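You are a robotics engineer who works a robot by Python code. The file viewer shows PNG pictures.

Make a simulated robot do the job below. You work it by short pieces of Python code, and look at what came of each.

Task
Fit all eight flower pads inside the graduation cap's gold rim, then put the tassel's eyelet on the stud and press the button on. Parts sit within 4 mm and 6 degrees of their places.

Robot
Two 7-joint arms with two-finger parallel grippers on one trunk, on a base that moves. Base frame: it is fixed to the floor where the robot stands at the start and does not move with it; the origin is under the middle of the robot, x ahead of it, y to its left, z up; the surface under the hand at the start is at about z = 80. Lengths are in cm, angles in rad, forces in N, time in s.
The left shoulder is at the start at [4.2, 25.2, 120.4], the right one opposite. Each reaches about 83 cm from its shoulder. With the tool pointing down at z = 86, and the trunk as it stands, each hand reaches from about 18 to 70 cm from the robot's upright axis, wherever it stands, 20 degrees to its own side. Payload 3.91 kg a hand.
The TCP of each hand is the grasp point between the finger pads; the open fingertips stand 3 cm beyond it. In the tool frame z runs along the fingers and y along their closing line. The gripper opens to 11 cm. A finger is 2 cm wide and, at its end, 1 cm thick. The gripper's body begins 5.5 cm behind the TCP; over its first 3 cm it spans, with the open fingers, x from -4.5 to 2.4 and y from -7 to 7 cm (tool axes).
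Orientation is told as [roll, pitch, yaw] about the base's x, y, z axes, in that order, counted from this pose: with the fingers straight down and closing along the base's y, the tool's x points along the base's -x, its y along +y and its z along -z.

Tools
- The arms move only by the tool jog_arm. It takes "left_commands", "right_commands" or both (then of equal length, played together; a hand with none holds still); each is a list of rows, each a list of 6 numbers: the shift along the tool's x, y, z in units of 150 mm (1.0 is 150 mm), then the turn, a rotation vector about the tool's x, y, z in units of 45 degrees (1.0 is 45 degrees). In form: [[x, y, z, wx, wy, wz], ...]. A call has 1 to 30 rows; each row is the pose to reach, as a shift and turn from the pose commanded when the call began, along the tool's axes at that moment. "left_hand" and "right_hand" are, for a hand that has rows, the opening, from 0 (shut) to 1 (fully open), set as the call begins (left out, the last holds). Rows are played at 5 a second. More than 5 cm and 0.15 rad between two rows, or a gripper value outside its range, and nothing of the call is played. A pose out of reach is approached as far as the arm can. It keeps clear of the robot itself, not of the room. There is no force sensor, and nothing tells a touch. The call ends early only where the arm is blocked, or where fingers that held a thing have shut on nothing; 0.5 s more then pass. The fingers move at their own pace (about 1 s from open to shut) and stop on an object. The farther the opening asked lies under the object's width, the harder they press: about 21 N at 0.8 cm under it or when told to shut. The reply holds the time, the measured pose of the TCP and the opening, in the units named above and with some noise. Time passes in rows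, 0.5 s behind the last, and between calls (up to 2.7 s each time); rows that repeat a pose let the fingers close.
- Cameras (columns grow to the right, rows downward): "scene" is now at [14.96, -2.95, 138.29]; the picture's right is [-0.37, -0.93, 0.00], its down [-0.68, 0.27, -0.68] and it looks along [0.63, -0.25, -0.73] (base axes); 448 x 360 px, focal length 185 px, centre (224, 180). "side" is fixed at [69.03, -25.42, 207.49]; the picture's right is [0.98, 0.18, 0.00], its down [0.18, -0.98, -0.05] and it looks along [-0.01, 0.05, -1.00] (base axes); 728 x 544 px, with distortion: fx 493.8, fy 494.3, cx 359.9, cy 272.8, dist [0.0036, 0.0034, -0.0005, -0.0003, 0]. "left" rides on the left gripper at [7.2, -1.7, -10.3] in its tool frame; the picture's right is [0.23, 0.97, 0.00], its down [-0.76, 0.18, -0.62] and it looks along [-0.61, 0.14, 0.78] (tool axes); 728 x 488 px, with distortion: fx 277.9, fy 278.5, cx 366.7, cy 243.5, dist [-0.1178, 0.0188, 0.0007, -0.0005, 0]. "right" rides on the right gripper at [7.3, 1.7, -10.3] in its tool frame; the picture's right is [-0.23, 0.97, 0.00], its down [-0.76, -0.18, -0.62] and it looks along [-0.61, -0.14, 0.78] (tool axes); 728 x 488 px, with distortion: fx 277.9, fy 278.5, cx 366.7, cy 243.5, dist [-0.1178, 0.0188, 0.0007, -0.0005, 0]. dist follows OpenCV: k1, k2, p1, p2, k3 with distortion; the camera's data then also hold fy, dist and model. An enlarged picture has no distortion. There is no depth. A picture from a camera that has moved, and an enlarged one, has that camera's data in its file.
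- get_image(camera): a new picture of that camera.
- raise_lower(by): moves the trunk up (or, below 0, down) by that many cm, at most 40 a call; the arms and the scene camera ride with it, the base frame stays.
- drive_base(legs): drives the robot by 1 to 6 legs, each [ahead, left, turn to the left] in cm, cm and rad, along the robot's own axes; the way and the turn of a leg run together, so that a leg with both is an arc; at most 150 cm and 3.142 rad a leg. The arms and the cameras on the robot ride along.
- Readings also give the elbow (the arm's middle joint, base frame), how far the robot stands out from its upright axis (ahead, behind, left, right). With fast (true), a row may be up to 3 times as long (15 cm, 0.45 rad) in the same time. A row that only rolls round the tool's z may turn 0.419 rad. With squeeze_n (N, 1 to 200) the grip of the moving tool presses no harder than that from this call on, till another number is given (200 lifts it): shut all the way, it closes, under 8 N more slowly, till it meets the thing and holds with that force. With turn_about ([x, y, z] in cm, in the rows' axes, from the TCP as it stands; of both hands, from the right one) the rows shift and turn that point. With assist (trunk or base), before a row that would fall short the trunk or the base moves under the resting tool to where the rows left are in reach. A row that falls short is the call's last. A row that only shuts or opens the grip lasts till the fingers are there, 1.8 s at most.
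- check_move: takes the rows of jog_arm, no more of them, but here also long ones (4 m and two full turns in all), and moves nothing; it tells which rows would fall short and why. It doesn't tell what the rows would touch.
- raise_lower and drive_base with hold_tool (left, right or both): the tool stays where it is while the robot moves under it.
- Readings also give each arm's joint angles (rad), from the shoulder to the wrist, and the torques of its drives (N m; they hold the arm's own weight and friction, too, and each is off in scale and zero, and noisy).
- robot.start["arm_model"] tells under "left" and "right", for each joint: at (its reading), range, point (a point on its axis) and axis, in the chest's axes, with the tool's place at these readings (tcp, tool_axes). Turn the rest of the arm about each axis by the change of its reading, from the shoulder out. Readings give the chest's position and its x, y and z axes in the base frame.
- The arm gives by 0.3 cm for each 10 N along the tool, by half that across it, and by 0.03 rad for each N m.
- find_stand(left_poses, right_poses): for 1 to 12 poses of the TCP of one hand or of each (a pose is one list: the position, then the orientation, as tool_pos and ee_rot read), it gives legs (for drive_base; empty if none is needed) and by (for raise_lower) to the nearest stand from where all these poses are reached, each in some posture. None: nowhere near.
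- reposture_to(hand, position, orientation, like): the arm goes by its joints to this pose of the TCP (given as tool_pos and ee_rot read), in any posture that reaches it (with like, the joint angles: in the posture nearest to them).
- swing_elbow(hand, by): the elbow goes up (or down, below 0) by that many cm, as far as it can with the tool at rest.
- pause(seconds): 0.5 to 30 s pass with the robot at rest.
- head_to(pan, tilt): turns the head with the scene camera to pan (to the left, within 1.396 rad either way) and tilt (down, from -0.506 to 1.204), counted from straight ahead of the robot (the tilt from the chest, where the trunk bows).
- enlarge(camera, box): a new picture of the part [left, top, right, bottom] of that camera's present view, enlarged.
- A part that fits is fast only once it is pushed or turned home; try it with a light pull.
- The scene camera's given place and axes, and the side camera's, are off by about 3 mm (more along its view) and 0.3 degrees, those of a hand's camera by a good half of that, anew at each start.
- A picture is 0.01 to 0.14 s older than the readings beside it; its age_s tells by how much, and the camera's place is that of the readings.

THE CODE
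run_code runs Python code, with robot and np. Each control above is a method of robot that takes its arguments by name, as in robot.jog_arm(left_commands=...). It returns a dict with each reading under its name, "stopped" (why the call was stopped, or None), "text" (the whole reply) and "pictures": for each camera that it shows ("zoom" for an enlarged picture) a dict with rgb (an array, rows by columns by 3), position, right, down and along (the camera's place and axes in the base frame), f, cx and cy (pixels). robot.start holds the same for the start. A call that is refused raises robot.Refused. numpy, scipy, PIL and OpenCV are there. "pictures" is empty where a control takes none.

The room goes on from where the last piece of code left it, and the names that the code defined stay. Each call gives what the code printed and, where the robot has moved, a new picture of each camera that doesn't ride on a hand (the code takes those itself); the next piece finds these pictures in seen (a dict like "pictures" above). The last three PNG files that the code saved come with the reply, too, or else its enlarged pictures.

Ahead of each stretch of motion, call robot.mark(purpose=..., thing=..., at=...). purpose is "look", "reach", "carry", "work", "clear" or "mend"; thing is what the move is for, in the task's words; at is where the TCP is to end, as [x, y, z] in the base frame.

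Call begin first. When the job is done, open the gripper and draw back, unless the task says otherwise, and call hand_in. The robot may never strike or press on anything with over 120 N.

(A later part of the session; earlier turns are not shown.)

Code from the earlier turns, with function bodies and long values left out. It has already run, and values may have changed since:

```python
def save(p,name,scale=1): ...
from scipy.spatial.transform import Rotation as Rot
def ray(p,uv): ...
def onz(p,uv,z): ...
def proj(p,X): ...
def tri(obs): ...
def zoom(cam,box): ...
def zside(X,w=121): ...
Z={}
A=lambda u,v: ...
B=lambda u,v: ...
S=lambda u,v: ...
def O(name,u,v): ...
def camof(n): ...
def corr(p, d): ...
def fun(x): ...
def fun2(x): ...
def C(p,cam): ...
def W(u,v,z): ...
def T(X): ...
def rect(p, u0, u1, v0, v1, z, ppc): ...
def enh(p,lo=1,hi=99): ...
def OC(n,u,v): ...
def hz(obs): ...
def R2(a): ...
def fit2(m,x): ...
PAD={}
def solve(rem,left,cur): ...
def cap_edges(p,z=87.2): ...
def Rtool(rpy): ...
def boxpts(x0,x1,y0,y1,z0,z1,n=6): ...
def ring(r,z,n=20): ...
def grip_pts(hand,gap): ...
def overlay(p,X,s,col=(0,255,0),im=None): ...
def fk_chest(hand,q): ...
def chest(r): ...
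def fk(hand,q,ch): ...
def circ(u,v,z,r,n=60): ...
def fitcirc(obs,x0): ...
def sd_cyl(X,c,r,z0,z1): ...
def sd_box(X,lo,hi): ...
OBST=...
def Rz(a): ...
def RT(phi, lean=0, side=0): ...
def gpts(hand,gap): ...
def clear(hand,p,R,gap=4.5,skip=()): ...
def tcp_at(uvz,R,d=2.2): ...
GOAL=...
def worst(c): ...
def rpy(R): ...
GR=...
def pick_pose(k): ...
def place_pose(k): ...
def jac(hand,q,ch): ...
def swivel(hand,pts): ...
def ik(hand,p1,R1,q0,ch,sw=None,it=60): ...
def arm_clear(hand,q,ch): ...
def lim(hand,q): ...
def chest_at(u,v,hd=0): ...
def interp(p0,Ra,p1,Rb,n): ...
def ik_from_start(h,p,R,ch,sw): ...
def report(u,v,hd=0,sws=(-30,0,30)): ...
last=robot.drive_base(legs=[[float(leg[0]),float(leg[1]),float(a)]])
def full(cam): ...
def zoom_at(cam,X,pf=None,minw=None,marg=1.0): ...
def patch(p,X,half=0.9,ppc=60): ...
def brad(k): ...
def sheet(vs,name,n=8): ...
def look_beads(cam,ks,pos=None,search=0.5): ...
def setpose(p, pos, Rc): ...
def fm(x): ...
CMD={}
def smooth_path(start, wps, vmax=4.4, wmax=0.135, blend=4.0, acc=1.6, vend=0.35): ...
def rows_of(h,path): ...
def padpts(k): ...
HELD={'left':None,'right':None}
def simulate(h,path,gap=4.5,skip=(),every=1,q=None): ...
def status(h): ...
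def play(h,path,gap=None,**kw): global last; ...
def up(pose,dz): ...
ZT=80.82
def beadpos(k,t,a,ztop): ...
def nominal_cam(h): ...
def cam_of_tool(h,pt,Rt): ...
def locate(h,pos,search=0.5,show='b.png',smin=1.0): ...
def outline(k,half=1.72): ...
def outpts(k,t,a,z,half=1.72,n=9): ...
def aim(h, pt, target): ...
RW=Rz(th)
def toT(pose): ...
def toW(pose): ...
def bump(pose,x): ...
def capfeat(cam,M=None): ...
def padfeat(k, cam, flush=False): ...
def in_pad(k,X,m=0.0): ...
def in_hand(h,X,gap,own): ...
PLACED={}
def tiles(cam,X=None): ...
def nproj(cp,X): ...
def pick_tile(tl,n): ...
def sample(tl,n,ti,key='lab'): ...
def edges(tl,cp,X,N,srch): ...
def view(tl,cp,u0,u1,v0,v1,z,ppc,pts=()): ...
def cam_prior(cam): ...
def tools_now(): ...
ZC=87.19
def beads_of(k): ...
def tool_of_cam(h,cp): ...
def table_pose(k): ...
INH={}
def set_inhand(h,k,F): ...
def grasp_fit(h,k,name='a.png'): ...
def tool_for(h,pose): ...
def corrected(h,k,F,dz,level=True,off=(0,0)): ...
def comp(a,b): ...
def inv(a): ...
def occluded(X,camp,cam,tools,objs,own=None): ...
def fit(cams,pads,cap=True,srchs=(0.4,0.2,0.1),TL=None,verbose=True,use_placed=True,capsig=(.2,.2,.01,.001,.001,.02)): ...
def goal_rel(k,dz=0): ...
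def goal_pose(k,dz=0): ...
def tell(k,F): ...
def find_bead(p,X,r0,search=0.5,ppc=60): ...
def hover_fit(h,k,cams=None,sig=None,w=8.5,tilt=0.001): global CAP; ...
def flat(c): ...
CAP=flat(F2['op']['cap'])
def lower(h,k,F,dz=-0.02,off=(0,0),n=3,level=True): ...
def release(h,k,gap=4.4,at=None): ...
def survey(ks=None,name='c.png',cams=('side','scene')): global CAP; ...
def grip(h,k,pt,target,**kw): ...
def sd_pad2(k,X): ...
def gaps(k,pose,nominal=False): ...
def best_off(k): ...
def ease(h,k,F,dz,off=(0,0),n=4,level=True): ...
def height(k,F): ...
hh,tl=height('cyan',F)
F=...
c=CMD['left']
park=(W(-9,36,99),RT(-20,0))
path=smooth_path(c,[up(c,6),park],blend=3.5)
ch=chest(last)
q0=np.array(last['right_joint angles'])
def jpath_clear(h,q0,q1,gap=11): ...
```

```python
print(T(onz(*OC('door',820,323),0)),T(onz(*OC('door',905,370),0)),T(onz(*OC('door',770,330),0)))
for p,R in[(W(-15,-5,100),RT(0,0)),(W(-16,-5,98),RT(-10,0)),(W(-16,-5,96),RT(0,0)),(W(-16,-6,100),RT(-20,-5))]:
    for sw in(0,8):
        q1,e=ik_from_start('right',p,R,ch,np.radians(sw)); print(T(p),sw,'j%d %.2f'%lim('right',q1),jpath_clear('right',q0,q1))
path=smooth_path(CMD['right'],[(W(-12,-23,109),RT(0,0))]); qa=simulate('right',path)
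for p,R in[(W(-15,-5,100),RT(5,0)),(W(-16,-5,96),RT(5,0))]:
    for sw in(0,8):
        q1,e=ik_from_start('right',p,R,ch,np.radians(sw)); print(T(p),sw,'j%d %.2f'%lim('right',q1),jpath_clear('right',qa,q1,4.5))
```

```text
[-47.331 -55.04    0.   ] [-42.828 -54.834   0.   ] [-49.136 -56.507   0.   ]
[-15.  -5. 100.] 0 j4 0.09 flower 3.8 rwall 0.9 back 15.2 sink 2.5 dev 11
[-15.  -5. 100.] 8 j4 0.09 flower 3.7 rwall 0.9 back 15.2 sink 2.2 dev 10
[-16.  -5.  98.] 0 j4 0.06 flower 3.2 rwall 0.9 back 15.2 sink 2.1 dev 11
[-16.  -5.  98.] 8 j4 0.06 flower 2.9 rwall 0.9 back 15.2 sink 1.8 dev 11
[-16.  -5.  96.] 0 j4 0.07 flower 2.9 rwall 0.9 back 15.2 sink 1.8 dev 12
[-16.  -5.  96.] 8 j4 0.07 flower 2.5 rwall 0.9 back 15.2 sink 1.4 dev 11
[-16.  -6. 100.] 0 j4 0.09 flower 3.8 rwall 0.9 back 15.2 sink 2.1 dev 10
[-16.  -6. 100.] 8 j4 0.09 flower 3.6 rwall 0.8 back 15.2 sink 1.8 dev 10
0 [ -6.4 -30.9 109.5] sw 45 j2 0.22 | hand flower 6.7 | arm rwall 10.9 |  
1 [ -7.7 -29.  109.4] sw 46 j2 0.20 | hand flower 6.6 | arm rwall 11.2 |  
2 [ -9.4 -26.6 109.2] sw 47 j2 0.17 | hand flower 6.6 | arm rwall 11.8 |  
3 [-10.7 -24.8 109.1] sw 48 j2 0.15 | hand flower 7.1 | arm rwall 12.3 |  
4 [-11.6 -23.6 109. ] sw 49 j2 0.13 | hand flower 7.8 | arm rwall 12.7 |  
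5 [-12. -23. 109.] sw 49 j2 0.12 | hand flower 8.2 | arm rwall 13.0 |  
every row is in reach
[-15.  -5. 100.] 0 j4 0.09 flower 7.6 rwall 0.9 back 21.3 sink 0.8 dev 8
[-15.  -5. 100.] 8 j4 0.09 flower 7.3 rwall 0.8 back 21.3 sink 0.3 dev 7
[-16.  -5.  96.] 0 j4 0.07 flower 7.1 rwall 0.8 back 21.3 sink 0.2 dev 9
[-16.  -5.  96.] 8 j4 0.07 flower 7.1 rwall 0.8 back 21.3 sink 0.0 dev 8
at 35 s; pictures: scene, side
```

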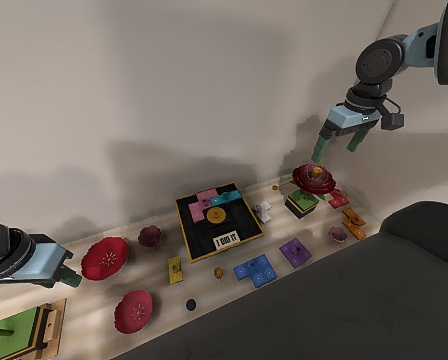

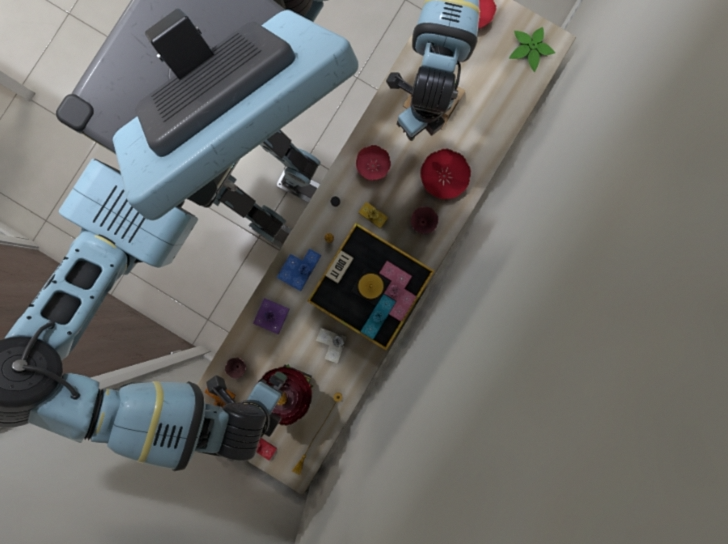

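```python
OBST['rwall']=lambda X:np.minimum(X[:,1]+55.6,sd_box(X,(-200,-70,0),(-41,-54.6,250)))
GR['blue']=('right',5,0); pk=pick_pose('blue')
robot.mark(purpose='reach',thing='blue flower pad',at=pk[0].tolist())
play('right',path,gap=4.5)
tg=(W(-15.5,-5,98),RT(5,0)); ch=chest(last); q1,e=ik_from_start('right',*tg,ch,np.radians(10)); print(q1,jpath_clear('right',np.array(last['right_joint angles']),q1,4.5))
last=robot.reposture_to(hand='right',position=tg[0].tolist(),orientation=rpy(tg[1]).tolist(),like=q1.tolist()); CMD['right']=tg; status('right')
```

```text
right t 36.2 stopped None at [-11.942 -22.995 108.92 ] err [ 0.058  0.005 -0.08 ] [-0.002 -0.003 -0.001] gap 4.44 
   q [0.173, 2.323, 0.066, 2.265, 2.117, -1.026, 0.63] sw 41 elbow [-35.7 -36.8 142.6] tau [9.64, 9.63, 4.53, -3.91, -0.09, -0.12, -0.09] chest [34.27, 5.63, 120.97]
[ 2.059  0.826 -1.869  2.438  1.499 -1.372  1.515] flower 6.5 rwall 2.2 back 21.3 sink 0.0 dev 7
right t 40.8 stopped None at [-15.464  -5.073  98.02 ] err [ 0.036 -0.073  0.02 ] [0.001 0.006 0.003] gap 4.44 
   q [1.997, 0.838, -1.812, 2.431, 1.489, -1.412, 1.503] sw 8 elbow [-17.8 -35.3 122.1] tau [13.04, 0.87, 5.93, 0.44, -0.09, 0.0, -0.14] chest [34.23, 5.65, 121.18]
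at 41 s; pictures: scene, side
```

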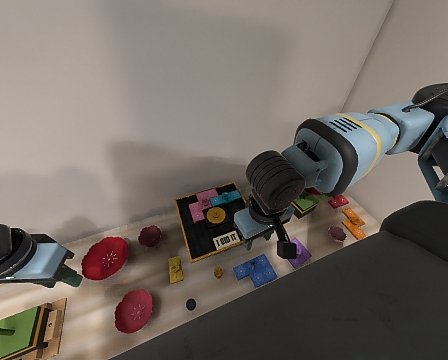

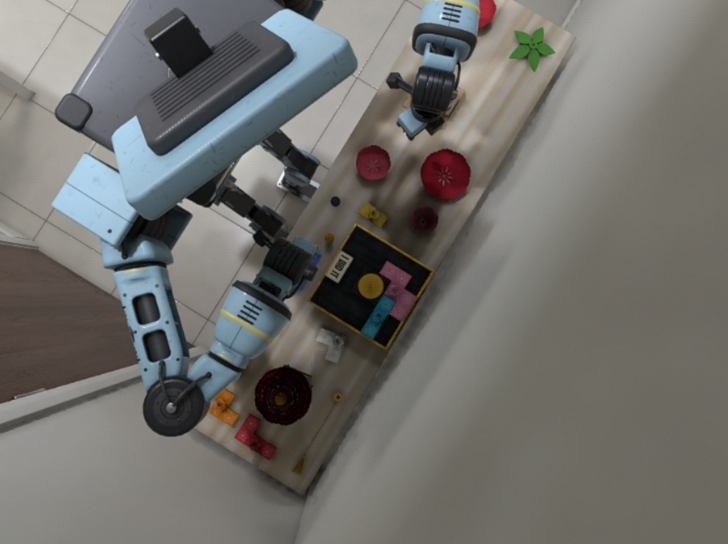

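```python
pt,Rt=locate('right',beadpos('blue',*PAD['blue'],ZT))
tgt=aim('right',pt,up(pk,0.0)); path=smooth_path(CMD['right'],[up(tgt,7),tgt]); simulate('right',path,every=3)
if np.linalg.norm(pt-CMD['right'][0])<0.4:
    play('right',path); pt,Rt=locate('right',beadpos('blue',*PAD['blue'],ZT)); print(T(pt)-T(pk[0])); save(full('right'),'a.png')
```

```text
located: n 4 res 0.5 vs reading [-0.018  0.067 -0.019] [ 0.001 -0.    -0.   ] vs cmd [-0.021  0.024  0.028] [0.003 0.004 0.003]
0 [-15.6  -5.   97.1] sw 8 j4 0.08 | hand cap 7.5 | arm rwall 13.8 |  
3 [-16.5  -4.9  88.5] sw 9 j4 0.14 | hand cap 3.9 | arm flower 11.3 |  
6 [-16.5  -4.9  84.1] sw 9 j4 0.22 | hand cap 2.9 | arm flower 8.9 |  
every row is in reach
right t 42.6 stopped None at [-16.36  -5.    84.19] err [ 0.141 -0.081  0.118] [0.001 0.004 0.003] gap 4.44 
   q [1.724, 0.763, -2.028, 2.293, 1.07, -1.239, 1.557] sw 10 elbow [-16.7 -33.7 114.5] tau [13.36, 1.9, 5.4, 2.84, -0.17, -0.05, -0.07] chest [34.31, 5.69, 121.12]
located: n 3 res 9.1 vs reading [ 0.056  0.032 -0.693] [-0.027  0.03   0.002] vs cmd [ 0.232  0.005 -0.647] [-0.025  0.034  0.005]
[ 0.253 -0.019 -0.675]
at 43 s; pictures: scene, side, b.png, a.png
```

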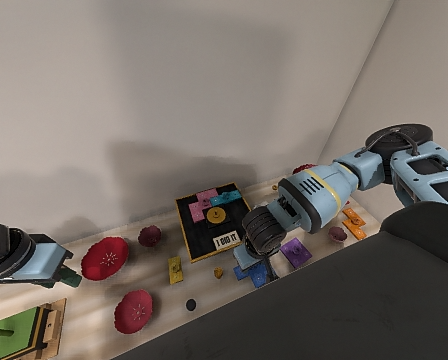

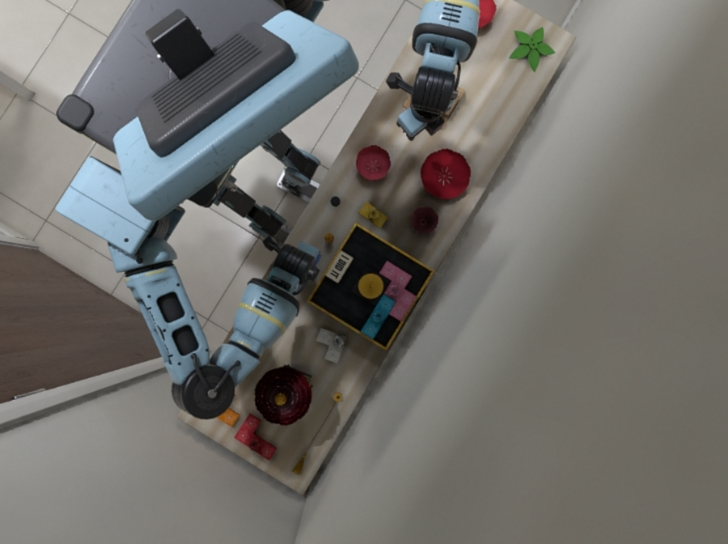

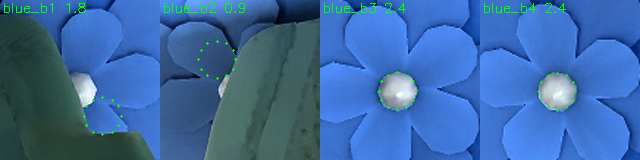

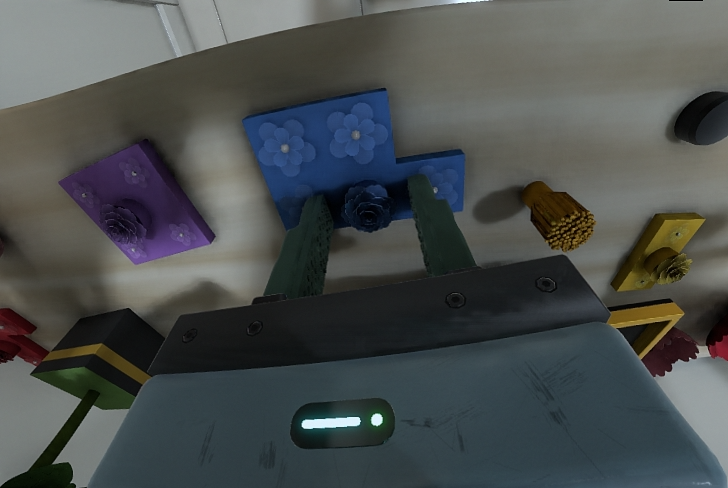

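```python
def path_ok(h,path,gap,skip=(),m=1.0,tail=0):
    q=np.array(last[h+'_joint angles']); ch=chest(last); a={};b={};c_={}; jl=(0,9)
    for i,(p,R) in enumerate(path):
        q,e=ik(h,p,R,q,ch); j=lim(h,q); jl=j if j[1]<jl[1] else jl
        for k,v in arm_clear(h,q,ch).items(): b[k]=min(b.get(k,99),v)
        end=i>=len(path)-tail
        for k,v in clear(h,p,R,gap,tuple(skip)+(('cap','roses') if end else ())).items(): a[k]=min(a.get(k,99),v)
        if HELD[h] is not None:
            X=T(HELD[h]@R.T+p)
            for k,f in OBST.items():
                if not(end and k in('cap','roses')): c_[k]=min(c_.get(k,99),float(f(X).min()))
    txt=robot.check_move(**{h+'_commands':rows_of(h,path[::-1][::int(np.ceil(len(path)/30))][::-1])})['text']
    print('rows',len(path),'hand',worst(a),'arm',worst(b),'held',worst(c_) if c_ else '-','j%d %.2f'%jl,'sw %.0f'%np.degrees(swivel(h,fk(h,q,ch)[2])),txt)
    return txt.startswith('every') and min(list(a.values())+list(b.values())+list(c_.values()))>m
def carry(h,k,lift=9,high=3.5,mids=(),blend=3,dz=1.2,bias=(0,0),m=1.0):
    off=best_off(k); hv=tool_for(h,goal_pose(k,dz)); hv=(hv[0]+RW@np.r_[off+bias,0],hv[1]); c=CMD[h]
    path=smooth_path(c,[up(c,lift)]+list(mids)+[up(hv,high),hv],blend=blend)
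    if not path_ok(h,path,2.6,tail=3,m=m): simulate(h,path,2.6); raise RuntimeError('path')
    robot.mark(purpose='carry',thing=k+' flower pad',at=up(hv,-dz)[0].tolist()); play(h,path)
    F=hover_fit(h,k); print('  gaps',gaps(k,comp(inv(F['op']['cap']),F['op'][k]))); return F,off
play('right',[CMD['right']],gap=1.3,squeeze_n=15); F=grasp_fit('right','blue','b.png')
assert last['right_finger_gap']>2.3
F,off=carry('right','blue',lift=9.5,high=2)
```

```text
right t 43.9 stopped None at [-16.357  -5.01   84.19 ] err [ 0.144 -0.09   0.118] [0.001 0.004 0.003] gap 2.59 
   q [1.724, 0.763, -2.028, 2.292, 1.07, -1.239, 1.555] sw 10 elbow [-16.7 -33.9 114.2] tau [13.14, 1.84, 4.71, 2.43, -0.19, 0.0, -0.09] chest [34.31, 5.69, 121.12]
  right [-0.057  0.023 -0.061  0.001  0.002  0.   ] blue:69/0.004 blue_b1:2/0.013 blue_b2:2/0.008 blue_b3:2/0.004 blue_b4:2/0.006
  blue at [-16.482  -4.912  80.822] yaw 1.58 normal [-0.     0.001] sd [0.079 0.079 0.02  0.003 0.003 0.004]
  in hand [ 0.073 -0.001  3.224] [-0.099  3.135  0.007] tool vs cmd [ 0.108  0.006 -0.027] [0.003 0.005 0.003]
blue aim [0. 0.] {'rim': 0.125, 'hub': 0.12, 'plaque': 0.12}
rows 8 hand cap 3.4 arm flower 9.7 held cap 2.4 j4 0.10 sw 11 every row is in reach
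right t 45.8 stopped None at [-5.222 -5.229 91.6  ] err [ 0.015  0.081 -0.013] [-0.     0.001  0.004] gap 2.59 
   q [1.894, 0.742, -1.873, 2.028, 1.431, -1.297, 1.246] sw 10 elbow [-15.7 -32.9 119.5] tau [15.9, 0.25, 6.7, 0.67, -0.2, 0.09, -0.07] chest [34.2, 5.6, 121.14]
  right [-0.006 -0.098  0.102  0.005  0.003  0.002] cap:112/0.007 blue:68/0.004 blue_b1:2/0.013 blue_b2:2/0.011 blue_b3:2/0.006 blue_b4:2/0.005
  side [ 0.  0. -0. -0. -0. -0.] cap:228/0.013 pi_b1:2/0.016 pi_b2:2/0.003 pi_b3:2/0.008 pi_b4:2/0.004 cy_b1:2/0.003 cy_b2:2/0.005
  scene [-0.097  0.014  0.062  0.    -0.001 -0.   ] cap:196/0.013 blue:82/0.007 blue_b1:2/0.010 blue_b3:2/0.009 pi_b1:2/0.005 pi_b2:2/0.007 pi_b3:2/0.003 pi_b4:2/0.004 cy_b1:2/0.008
  cap at [ 0.116  0.06  87.191] turn deg [ 0.001  0.107 -0.466]
  blue at [-5.323 -5.252 88.449] yaw -0.12 normal [ 0.003 -0.003] sd [0.013 0.012 0.024 0.003 0.004 0.001]
  in hand [0.071 0.003 3.221] [-0.099  3.134  0.009] tool vs cmd [0.013 0.032 0.056] [0.004 0.003 0.006]
  blue offset [0.002 0.043 1.248] yaw 0.34 corners [-0.031  0.014] [0.033 0.056] bottom above floor 1.23 1.26
  gaps {'rim': 0.1159, 'hub': 0.1297, 'plaque': 0.0869}
at 46 s; pictures: scene, side, b.png, a.png
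```

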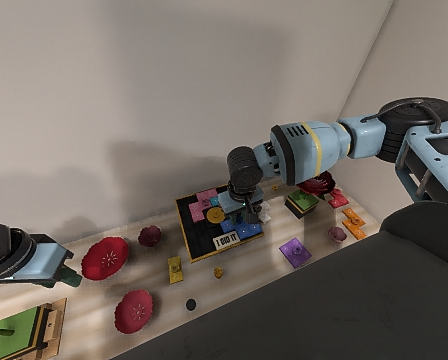

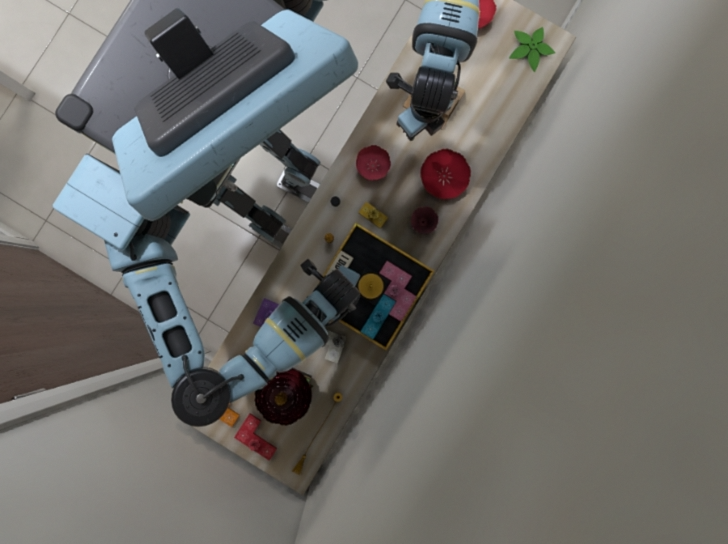

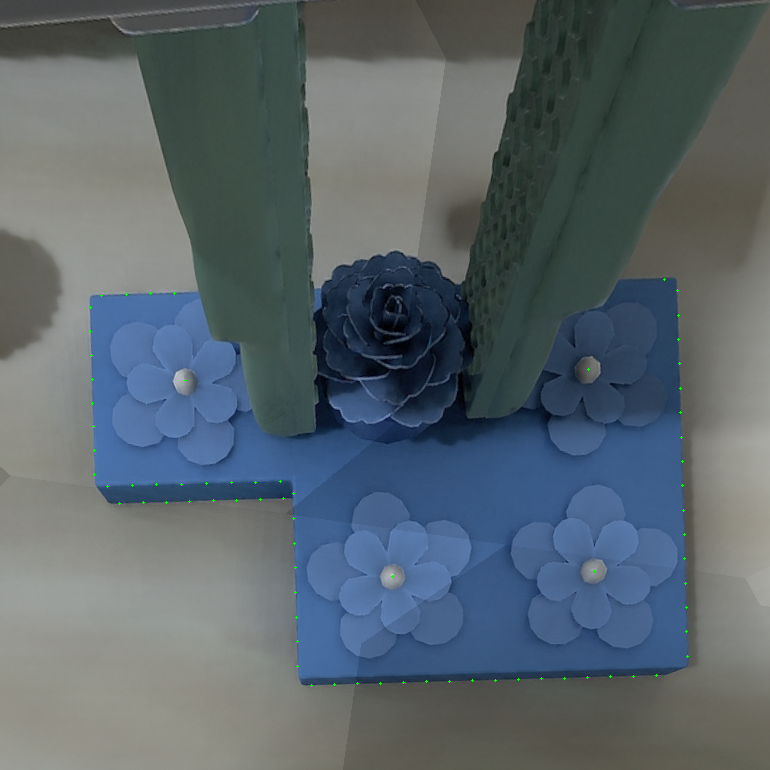

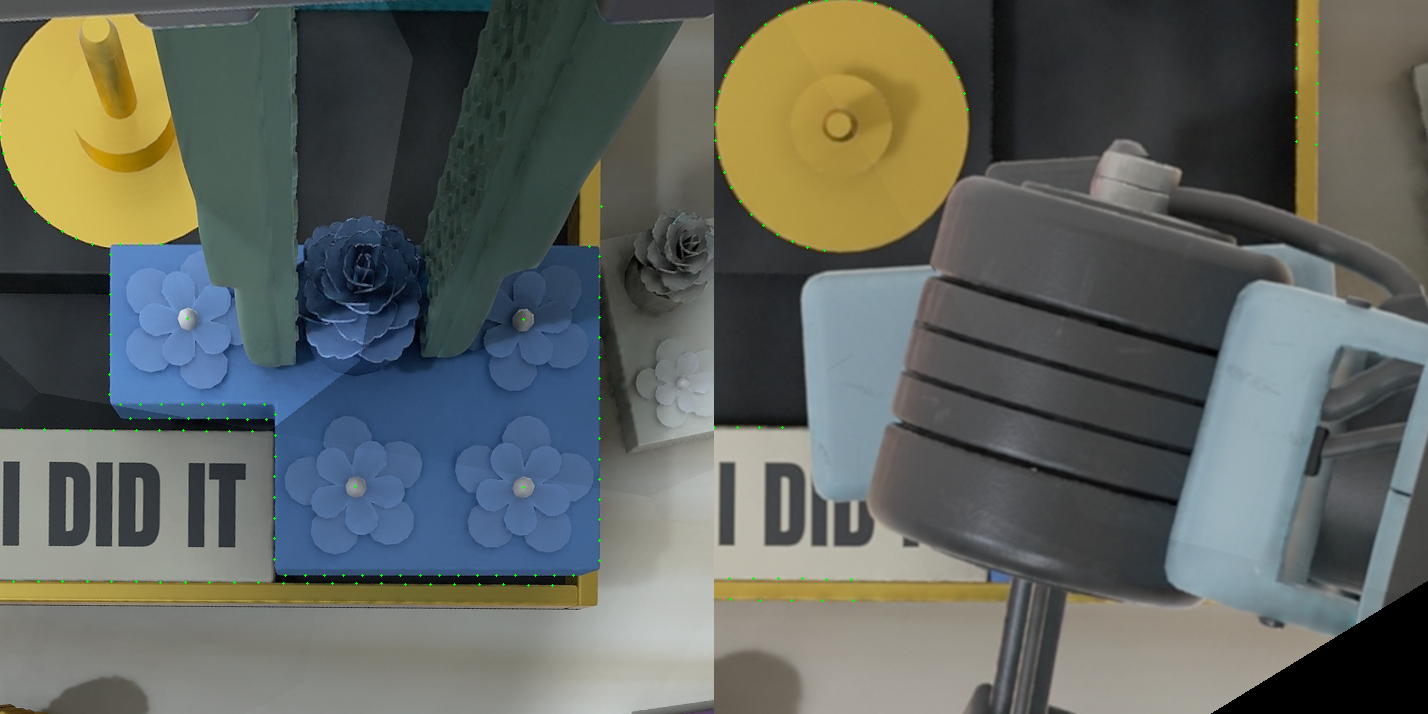

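```python
def hover_fit(h,k,cams=None,sig=None,w=8.5,tilt=0.001,verbose=False):
    global CAP
    tp=toT(nominal_cam(h)[1:]); pose=comp(tp,INH[h]); cams=cams or [h,'scene','side']
    F=fit(cams,{k:(pose,sig or [.2,.2,.15,.03,.03,.03],False)},capsig=(.1,.1,tilt*8,tilt,tilt,.01),verbose=verbose); set_inhand(h,k,F); u,v=GOAL[k][0]; tell(k,F); CAP=flat(F['op']['cap'])
    print('  cap',CAP[0][:2],np.degrees(Rot.from_matrix(F['op']['cap'][1]).as_rotvec()),'fit',' '.join('%s-%s:%d/%.3f'%(g[0],g[1],len(r),np.median(np.abs(r))*g[6]) for g,r in zip(F['G'],F['res']) if g[2]=='e'))
    save(np.concatenate([view(F['TL'][c],F['cp'][c],u-w,u+w,v-w,v+w,ZC,36,F['pts'][c]) for c in cams[:2]],1),'a.png'); return F
def seat(h,k,F,off,first=True):
    if first: F=ease(h,k,F,0.92,off=off,n=3,level=height(k,F)[1]>0.015)
    g=gaps(k,comp(inv(F['op']['cap']),F['op'][k]))
    if min(g.values())<0.03: print('TIGHT'); return F
    F=ease(h,k,F,0.55,off=off,n=4,level=False); hh,tl=height(k,F)
    if not(hh<0.68 and tl<0.018): print('CAUGHT?'); return F
    return ease(h,k,F,0.0,off=off,n=3,level=False)
F=seat('right','blue',F,off)
```

```text
right t 46.8 stopped None at [-5.21  -5.289 91.28 ] err [0.032 0.065 0.006] [-0.001  0.     0.002] gap 2.59 
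   q [1.887, 0.742, -1.874, 2.026, 1.424, -1.293, 1.255] sw 10 elbow [-15.6 -33.1 119. ] tau [15.82, 0.3, 6.73, 0.48, -0.23, 0.05, -0.11] chest [34.19, 5.6, 121.15]
  in hand [0.071 0.004 3.222] [-0.099  3.134  0.01 ] tool vs cmd [-0.012  0.042  0.112] [0.004 0.002 0.003]
  blue offset [-0.024  0.01   0.964] yaw -0.19 corners [-0.041  0.006] [-0.006  0.029] bottom above floor 0.95 0.98
  cap [0.117 0.06 ] [ 0.     0.106 -0.466] fit right-cap:113/0.010 right-blue:69/0.004 scene-cap:195/0.014 scene-blue:82/0.006 side-cap:228/0.013
  gaps {'rim': 0.0838, 'hub': 0.1264, 'plaque': 0.091}
right t 47.9 stopped None at [-5.207 -5.213 90.96 ] err [0.012 0.151 0.11 ] [-0.001  0.    -0.001] gap 2.59 
   q [1.878, 0.738, -1.878, 2.021, 1.415, -1.286, 1.257] sw 10 elbow [-15.5 -32.6 119. ] tau [15.42, 1.48, 6.06, 1.02, -0.29, 0.08, -0.1] chest [34.2, 5.61, 121.15]
  in hand [0.072 0.005 3.224] [-0.1    3.136  0.011] tool vs cmd [-0.001  0.13   0.119] [ 0.003  0.002 -0.001]
  blue offset [0.014 0.069 0.543] yaw -0.14 corners [0.001 0.065] [0.027 0.082] bottom above floor 0.54 0.55
  cap [0.121 0.071] [-0.01   0.11  -0.558] fit right-cap:111/0.009 right-blue:44/0.006 scene-cap:173/0.013 scene-blue:42/0.012 side-cap:228/0.015
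  gaps {'rim': 0.1258, 'hub': 0.0933, 'plaque': 0.0377}
right t 48.7 stopped None at [-5.411 -5.323 90.27 ] err [-0.176  0.109 -0.025] [-0.002 -0.002 -0.004] gap 2.59 
   q [1.868, 0.74, -1.881, 2.018, 1.403, -1.279, 1.255] sw 10 elbow [-15.7 -33.1 118.5] tau [15.52, 1.44, 6.47, 0.16, -0.1, -0.03, -0.19] chest [34.2, 5.61, 121.15]
  in hand [0.084 0.007 3.206] [-0.095  3.119  0.015] tool vs cmd [-0.09   0.034  0.138] [ 0.005 -0.    -0.005]
  blue offset [-0.094 -0.091  0.025] yaw -0.09 corners [-0.088 -0.094] [-0.07  -0.083] bottom above floor -0.07 0.06
  cap [0.121 0.07 ] [ 0.008  0.116 -0.559] fit right-cap:110/0.010 right-blue:45/0.011 scene-cap:174/0.013 scene-blue:34/0.029 side-cap:230/0.014
  gaps {'rim': 0.031, 'hub': 0.1906, 'plaque': 0.0448}
at 49 s; pictures: scene, side, a.png
```

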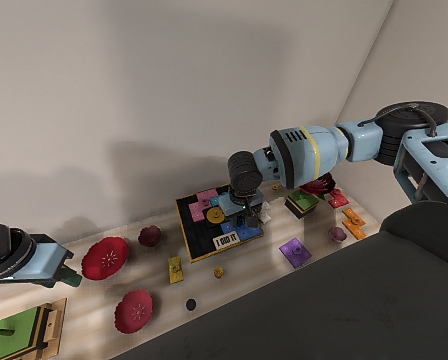

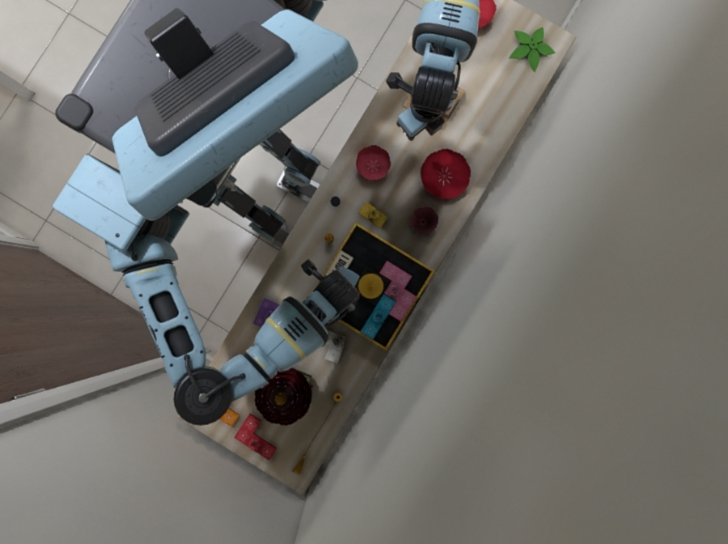

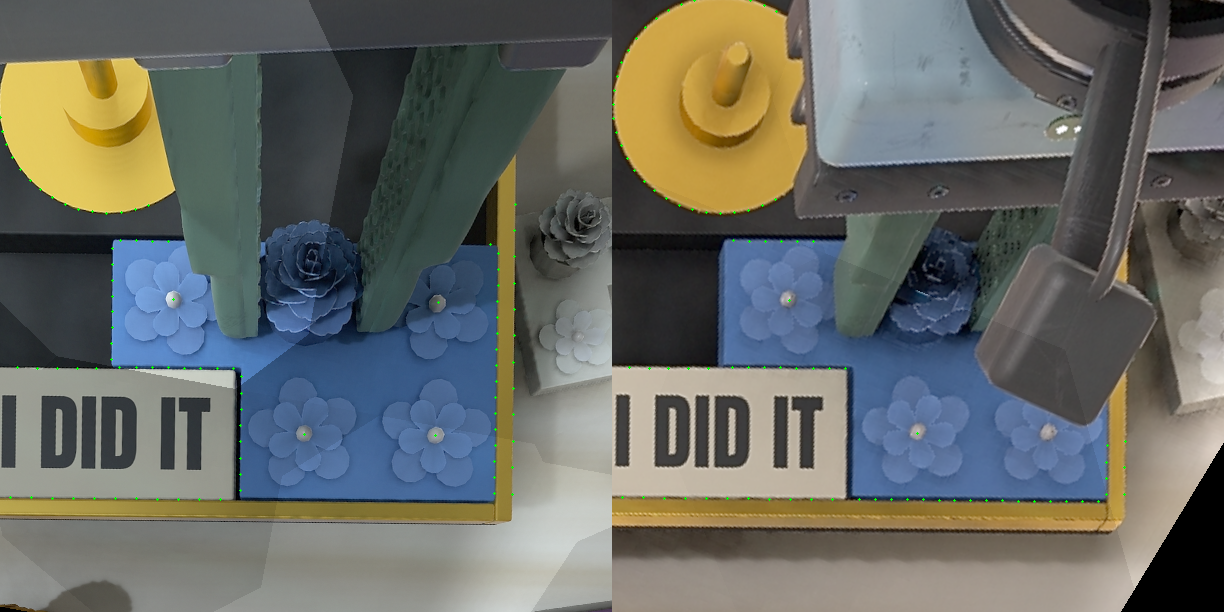

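```python
def record(k,F):
    p,R=comp(inv(F['op']['cap']),F['op'][k]); PLACED[k]=(np.r_[p[:2],ZC],Rz(Rot.from_matrix(R).as_euler('zyx')[0]))
def go_next(h,prev,F,k,rise=4,high=9,mids=(),blend=3,end=0.0,gap=4.4,m=1.0):
    record(prev,F); HELD[h]=None; c=CMD[h]; pk=up(pick_pose(k),abs(np.sin(np.radians(GR[k][2])))*0.5)
    path=smooth_path(c,[up(c,rise)]+list(mids)+[up(pk,high),up(pk,end)],blend=blend)
    ok=path_ok(h,path[2:],gap,m=m)
    if not ok: simulate(h,path,gap); raise RuntimeError('path')
    release(h,prev+' flower pad',gap=gap)
    robot.mark(purpose='reach',thing=k+' flower pad',at=pk[0].tolist()); play(h,path)
    Fg=fit([h],{k:(table_pose(k),[.02,.02,.01,.002,.002,.005],False)},cap=False); tp=tool_of_cam(h,Fg['cp'][h]); print('  tool off the grasp',tp[0]-T(pk[0])); save(full(h),'b.png')
    return pk,toW(tp)[0]
GR['purple']=('right',5,-8)
pk,pt=go_next('right','blue',F,'purple',high=8.5)
Fs=survey()
```

```text
rows 8 hand roses 1.6 arm rwall 5.3 held - j4 0.15 sw 17 every row is in reach
right t 49.3 stopped None at [-5.417 -5.336 90.22 ] err [-0.182  0.096 -0.075] [-0.    -0.     0.005] gap 4.33 
   q [1.866, 0.74, -1.883, 2.018, 1.403, -1.279, 1.246] sw 10 elbow [-15.7 -32.7 118.3] tau [16.47, 1.55, 6.56, 0.9, -0.06, -0.03, -0.08] chest [34.2, 5.6, 121.15]
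right t 51.7 stopped None at [-17.47  -19.553  84.12 ] err [-0.041 -0.06  -0.028] [0.003 0.002 0.002] gap 4.33 
   q [1.784, 1.227, -2.077, 2.255, 1.248, -1.206, 1.0] sw 17 elbow [-28.7 -42.9 117.2] tau [10.37, 2.13, 4.67, 2.11, -0.14, 0.01, -0.08] chest [34.28, 5.6, 121.02]
  right [-0.072 -0.014  0.033 -0.001  0.002  0.   ] purple:40/0.003 pur_b1:2/0.004 pur_b3:2/0.012 pur_b4:2/0.006
  purple at [-17.732 -19.52   80.82 ] yaw 8.05 normal [-0. -0.] sd [0.02  0.02  0.01  0.002 0.002 0.003]
  tool off the grasp [-0.118 -0.079  0.025]
  side [ 0. -0. -0. -0. -0. -0.] cap:281/0.013 pi_b1:2/0.007 pi_b2:2/0.003 pi_b3:2/0.004 pi_b4:2/0.002 cy_b1:2/0.001 cy_b2:2/0.001 blue_b1:2/0.002 blue_b2:2/0.002 blue_b3:2/0.005 blue_b4:2/0.006
  scene [-0.091  0.016  0.047  0.    -0.001  0.   ] cap:244/0.012 pi_b1:2/0.004 pi_b2:2/0.007 pi_b3:2/0.005 pi_b4:2/0.005 cy_b1:2/0.002 cy_b2:2/0.001 blue_b1:2/0.002 blue_b2:2/0.006 blue_b3:2/0.001 blue_b4:2/0.003
  cap at [ 0.12   0.067 87.198] turn deg [ 0.04   0.14  -0.546]
  pink at [ 5.586  1.938 87.174] yaw -90.92 normal [0.001 0.002] sd [0.01  0.009 0.017 0.004 0.004 0.001]
  cyan at [ 5.481 -5.361 87.187] yaw -90.54 normal [0. 0.] sd [0.011 0.01  0.018 0.004 0.006 0.002]
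  blue at [-5.375 -5.366 87.168] yaw -0.55 normal [-0.001 -0.   ] sd [0.01  0.01  0.018 0.004 0.005 0.001]
  pink offset [ 0.047  0.123 -0.012] yaw -0.37 corners [0.014 0.086] [0.083 0.155] bottom above floor -0.04 0.01
  cyan offset [0.012 0.023 0.007] yaw 0.01 corners [0.013 0.022] [0.015 0.023] bottom above floor -0.0 0.02
  blue offset [-0.043 -0.086 -0.04 ] yaw -0.00 corners [-0.04  -0.086] [-0.04  -0.086] bottom above floor -0.06 -0.03
at 52 s; pictures: scene, side, b.png, c.png
```

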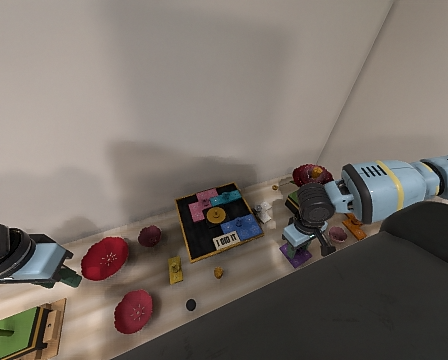

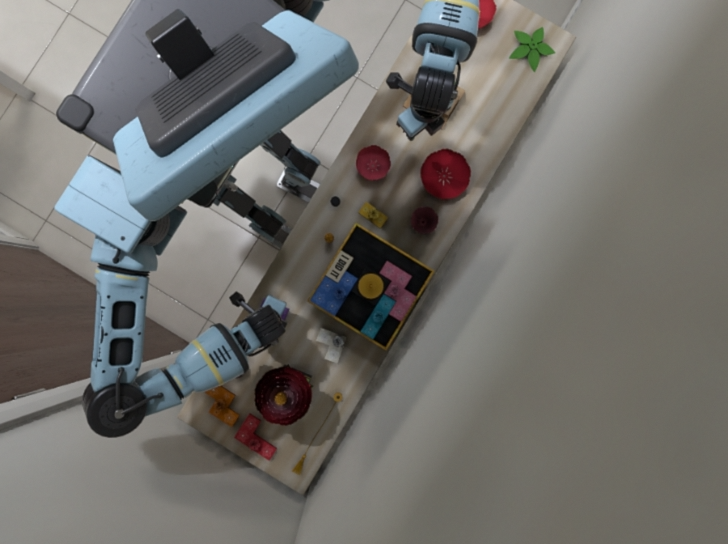

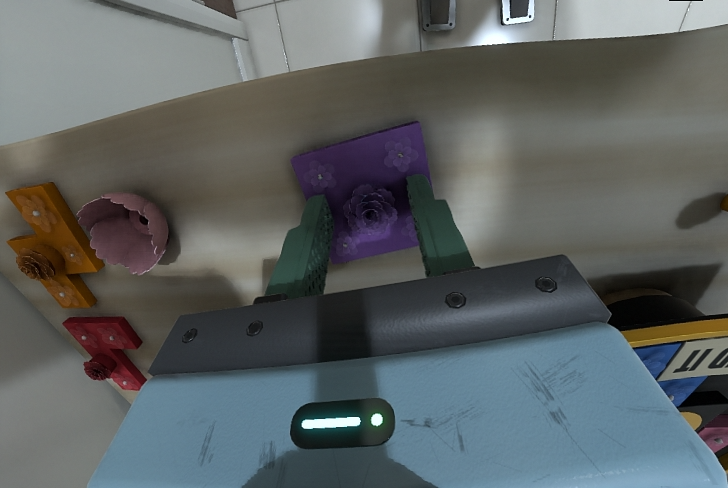

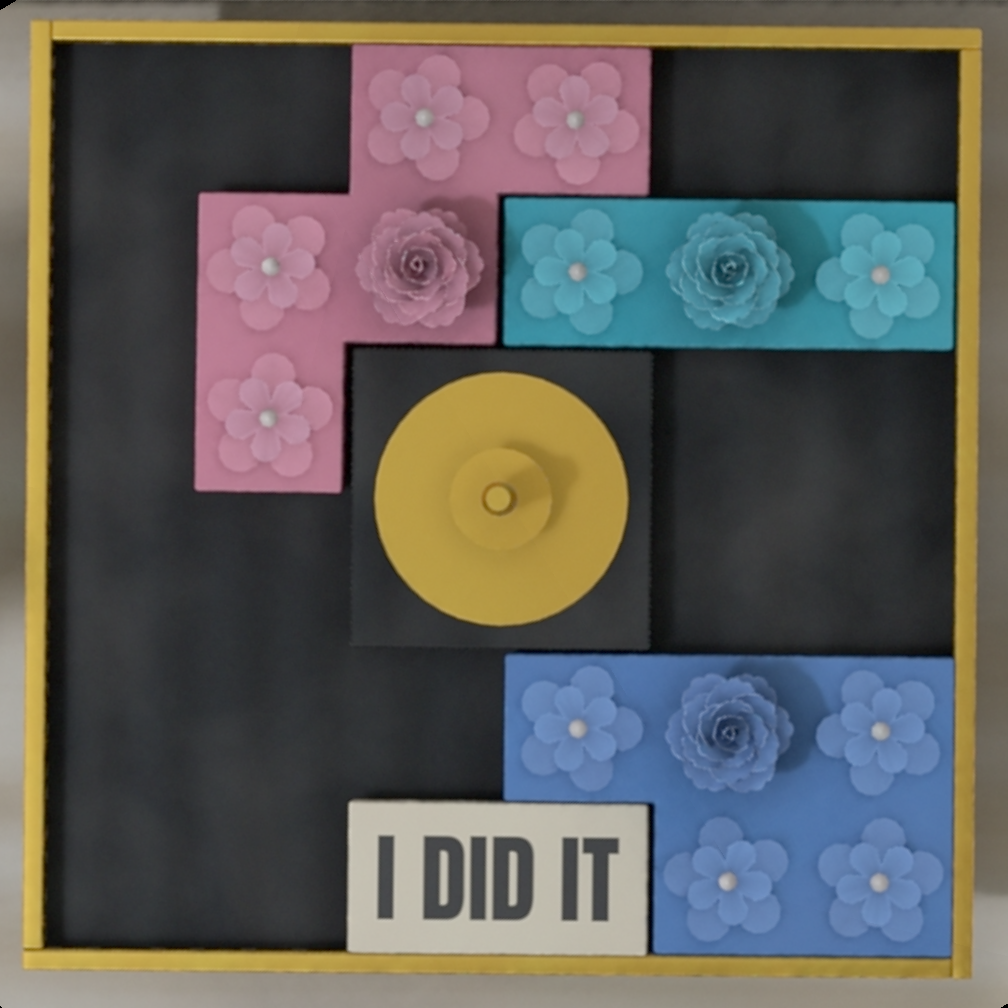

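```python
play('right',[CMD['right']],gap=1.3,squeeze_n=15); F=grasp_fit('right','purple','b.png')
assert last['right_finger_gap']>2.3
F,off=carry('right','purple',lift=10.5,high=4.5,dz=1.05)
```

```text
right t 53.0 stopped None at [-17.492 -19.551  84.14 ] err [-0.063 -0.058 -0.008] [0.003 0.002 0.004] gap 2.59 
   q [1.784, 1.227, -2.075, 2.257, 1.248, -1.206, 0.998] sw 17 elbow [-28.7 -42.9 117.2] tau [10.26, 2.17, 4.7, 2.2, -0.08, -0.1, -0.12] chest [34.27, 5.61, 121.02]
  right [-0.042  0.015  0.006  0.001  0.001  0.   ] purple:41/0.001 pur_b1:2/0.002 pur_b4:2/0.008
  purple at [-17.704 -19.531  80.82 ] yaw 8.13 normal [-0.001  0.001] sd [0.079 0.08  0.02  0.004 0.003 0.005]
  in hand [-0.31  -0.005  3.331] [0.075 2.997 0.012] tool vs cmd [-0.106 -0.03   0.012] [0.003 0.004 0.005]
purple aim [-0.02  0.  ] {'rim': 0.125, 'hub': 0.12, 'blue': 0.1432, 'cyan': 0.152}
rows 11 hand roses 3.6 arm rwall 5.0 held roses 2.2 j4 0.14 sw 12 every row is in reach
right t 55.7 stopped None at [ 0.251 -6.999 91.48 ] err [ 0.048  0.153 -0.1  ] [-0.001  0.004  0.001] gap 2.59 
   q [1.88, 0.677, -1.841, 1.712, 1.648, -1.36, 1.07] sw 11 elbow [-14.4 -31.1 119. ] tau [17.65, 0.93, 7.01, -0.38, -0.13, 0.02, -0.08] chest [34.18, 5.74, 121.04]
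  in hand [-0.315  0.001  3.345] [0.073 2.997 0.024] tool vs cmd [-0.027  0.138  0.047] [0.002 0.006 0.003]
  purple offset [-0.063  0.142  1.085] yaw 0.15 corners [-0.076  0.128] [-0.058  0.146] bottom above floor 1.04 1.13
  cap [0.117 0.074] [ 0.021  0.1   -0.551] fit right-cap:131/0.007 right-purple:40/0.002 scene-cap:198/0.012 scene-purple:66/0.005 side-cap:216/0.016 side-purple:5/0.009
  gaps {'rim': 0.2533, 'hub': -0.0261, 'blue': 0.0871, 'cyan': 0.191}
at 56 s; pictures: scene, side, b.png, a.png
```

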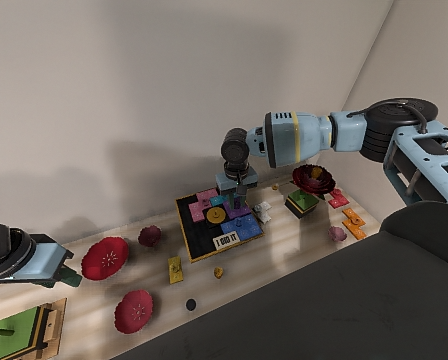

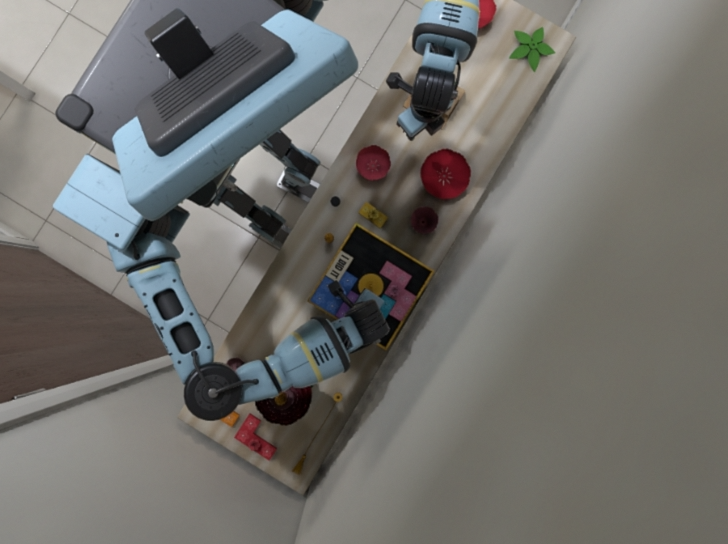

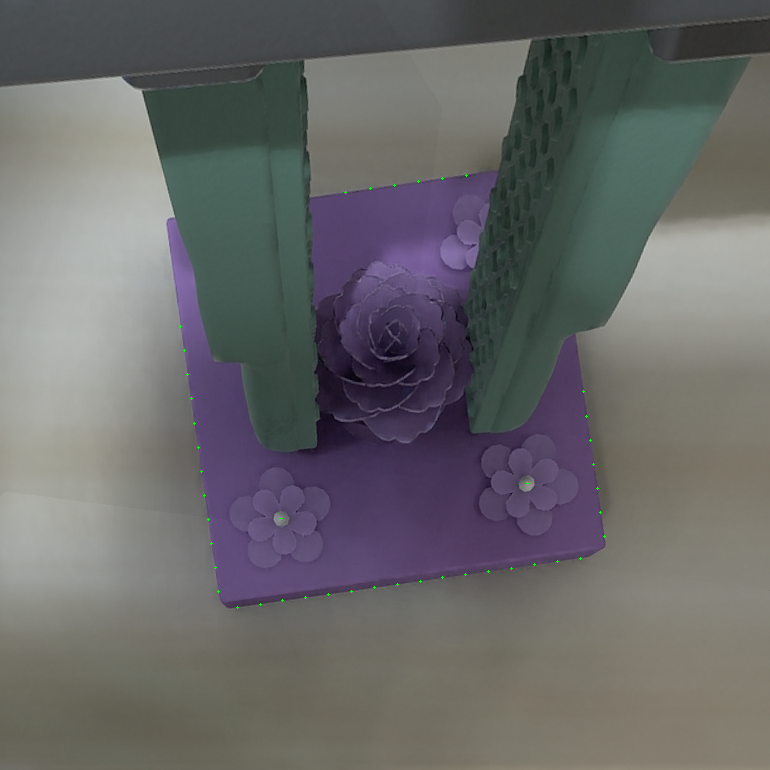

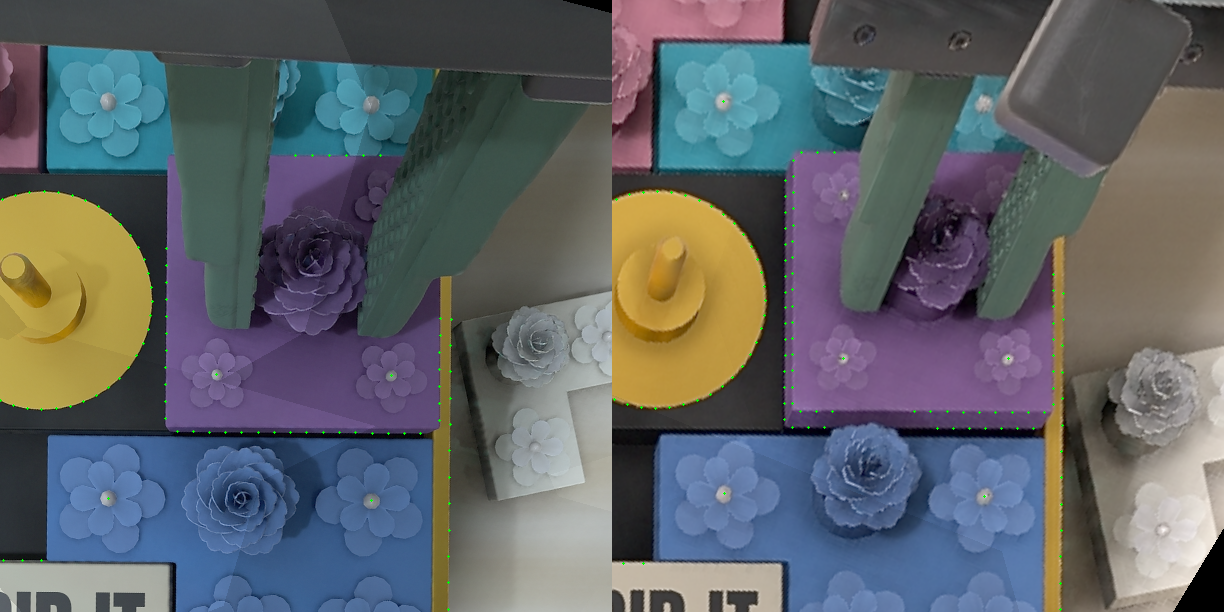

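```python
F=seat('right','purple',F,off)
```

```text
right t 56.4 stopped None at [ 0.211 -7.175 91.36 ] err [-0.031  0.12  -0.058] [-0.001  0.004  0.004] gap 2.59 
   q [1.878, 0.679, -1.841, 1.709, 1.646, -1.358, 1.065] sw 11 elbow [-14.7 -31.  118.6] tau [18.02, 0.71, 7.03, -0.31, -0.11, -0.01, -0.13] chest [34.16, 5.74, 121.03]
  in hand [-0.316  0.001  3.347] [0.073 2.997 0.023] tool vs cmd [-0.027  0.122  0.074] [0.002 0.006 0.005]
  purple offset [-0.022 -0.015  0.95 ] yaw 0.13 corners [-0.033 -0.028] [-0.017 -0.011] bottom above floor 0.91 0.99
  cap [0.118 0.073] [ 0.035  0.107 -0.551] fit right-cap:131/0.007 right-purple:41/0.003 scene-cap:192/0.013 scene-purple:49/0.008 side-cap:214/0.015 side-purple:7/0.011
  gaps {'rim': 0.0976, 'hub': 0.1312, 'blue': 0.1299, 'cyan': 0.1506}
right t 57.4 stopped None at [ 0.293 -7.304 91.07 ] err [ 0.051 -0.023  0.048] [-0.003  0.004 -0.004] gap 2.59 
   q [1.873, 0.681, -1.843, 1.705, 1.641, -1.354, 1.07] sw 11 elbow [-14.3 -31.4 118.8] tau [17.06, 0.71, 6.0, -0.52, -0.11, -0.18, -0.19] chest [34.15, 5.77, 121.04]
  in hand [-0.331  0.003  3.342] [0.072 2.985 0.025] tool vs cmd [0.007 0.015 0.237] [ 0.001  0.004 -0.001]
  purple offset [ 0.034 -0.109  0.718] yaw -0.38 corners [ 0.017 -0.14 ] [ 0.065 -0.093] bottom above floor 0.65 0.78
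  cap [0.119 0.073] [ 0.02   0.11  -0.541] fit right-cap:132/0.007 right-purple:43/0.004 scene-cap:195/0.013 scene-purple:47/0.007 side-cap:216/0.016 side-purple:7/0.005
  gaps {'rim': -0.0143, 'hub': 0.213, 'blue': 0.1812, 'cyan': 0.0674}
CAUGHT?
at 57 s; pictures: scene, side, a.png
```

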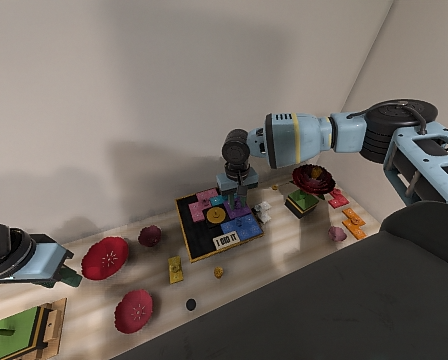

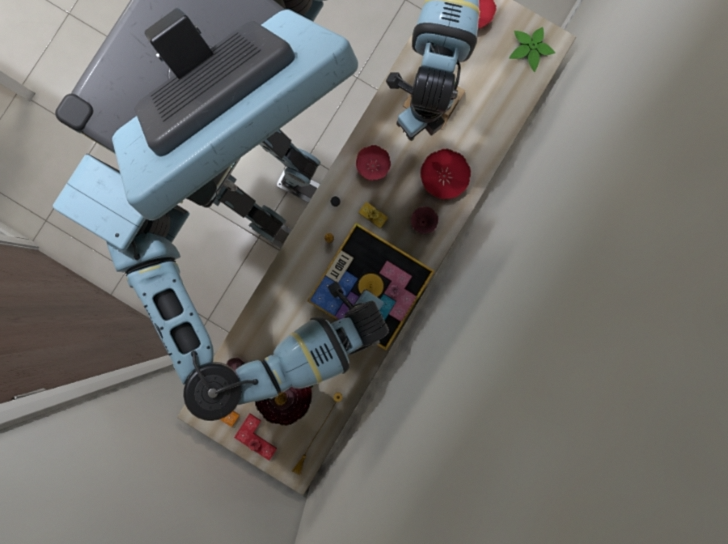

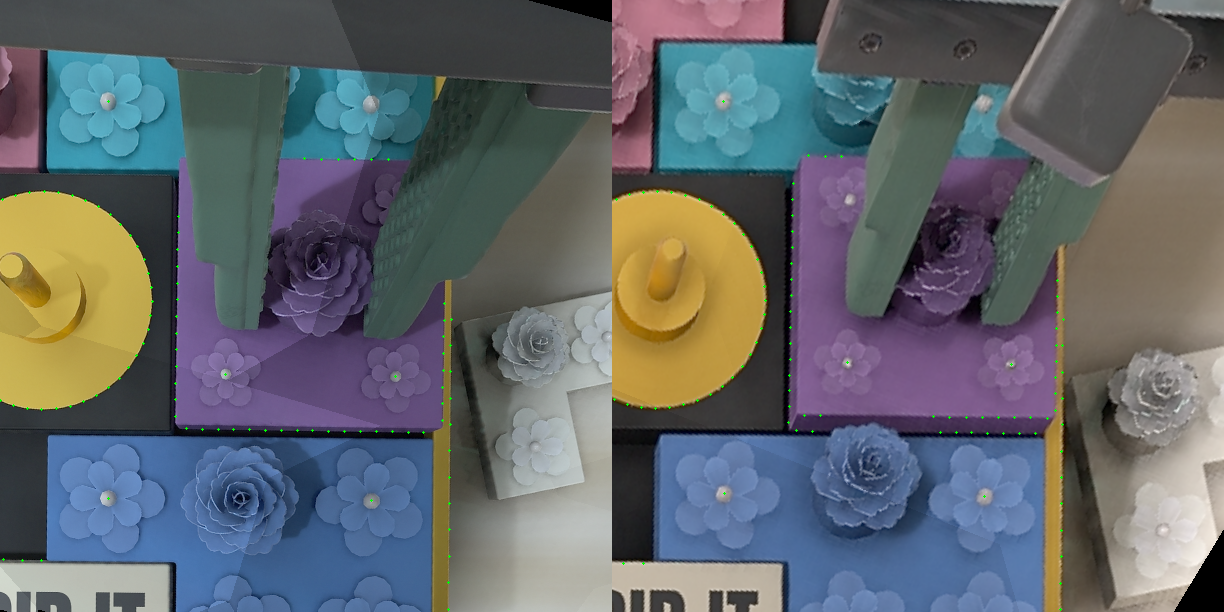

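```python
def slip(h,k,F,off,lift=0.04):
    t=corrected(h,k,F,height(k,F)[0]+lift,off=off,level=False); play(h,[t,t])
    F=hover_fit(h,k); print('  gaps',gaps(k,comp(inv(F['op']['cap']),F['op'][k]))); return F
F=slip('right','purple',F,off)
```

```text
right t 57.8 stopped None at [ 0.231 -7.199 90.95 ] err [ 0.043 -0.029 -0.115] [ 0.003 -0.    -0.   ] gap 2.59 
   q [1.869, 0.682, -1.841, 1.71, 1.637, -1.347, 1.065] sw 11 elbow [-14.4 -31.3 118.6] tau [17.92, 1.78, 6.94, 0.12, 0.04, -0.08, -0.16] chest [34.17, 5.72, 121.03]
  in hand [-0.329  0.003  3.338] [0.074 2.986 0.023] tool vs cmd [ 0.003 -0.001  0.049] [0.008 0.002 0.002]
  purple offset [-0.018  0.01   0.575] yaw 0.22 corners [-0.022 -0.004] [0.005 0.023] bottom above floor 0.53 0.62
  cap [0.118 0.072] [ 0.022  0.105 -0.538] fit right-cap:132/0.007 right-purple:26/0.004 scene-cap:197/0.012 scene-purple:38/0.006 side-cap:219/0.016 side-purple:7/0.010
  gaps {'rim': 0.1214, 'hub': 0.0968, 'blue': 0.1413, 'cyan': 0.1285}
at 58 s; pictures: scene, side, a.png
```

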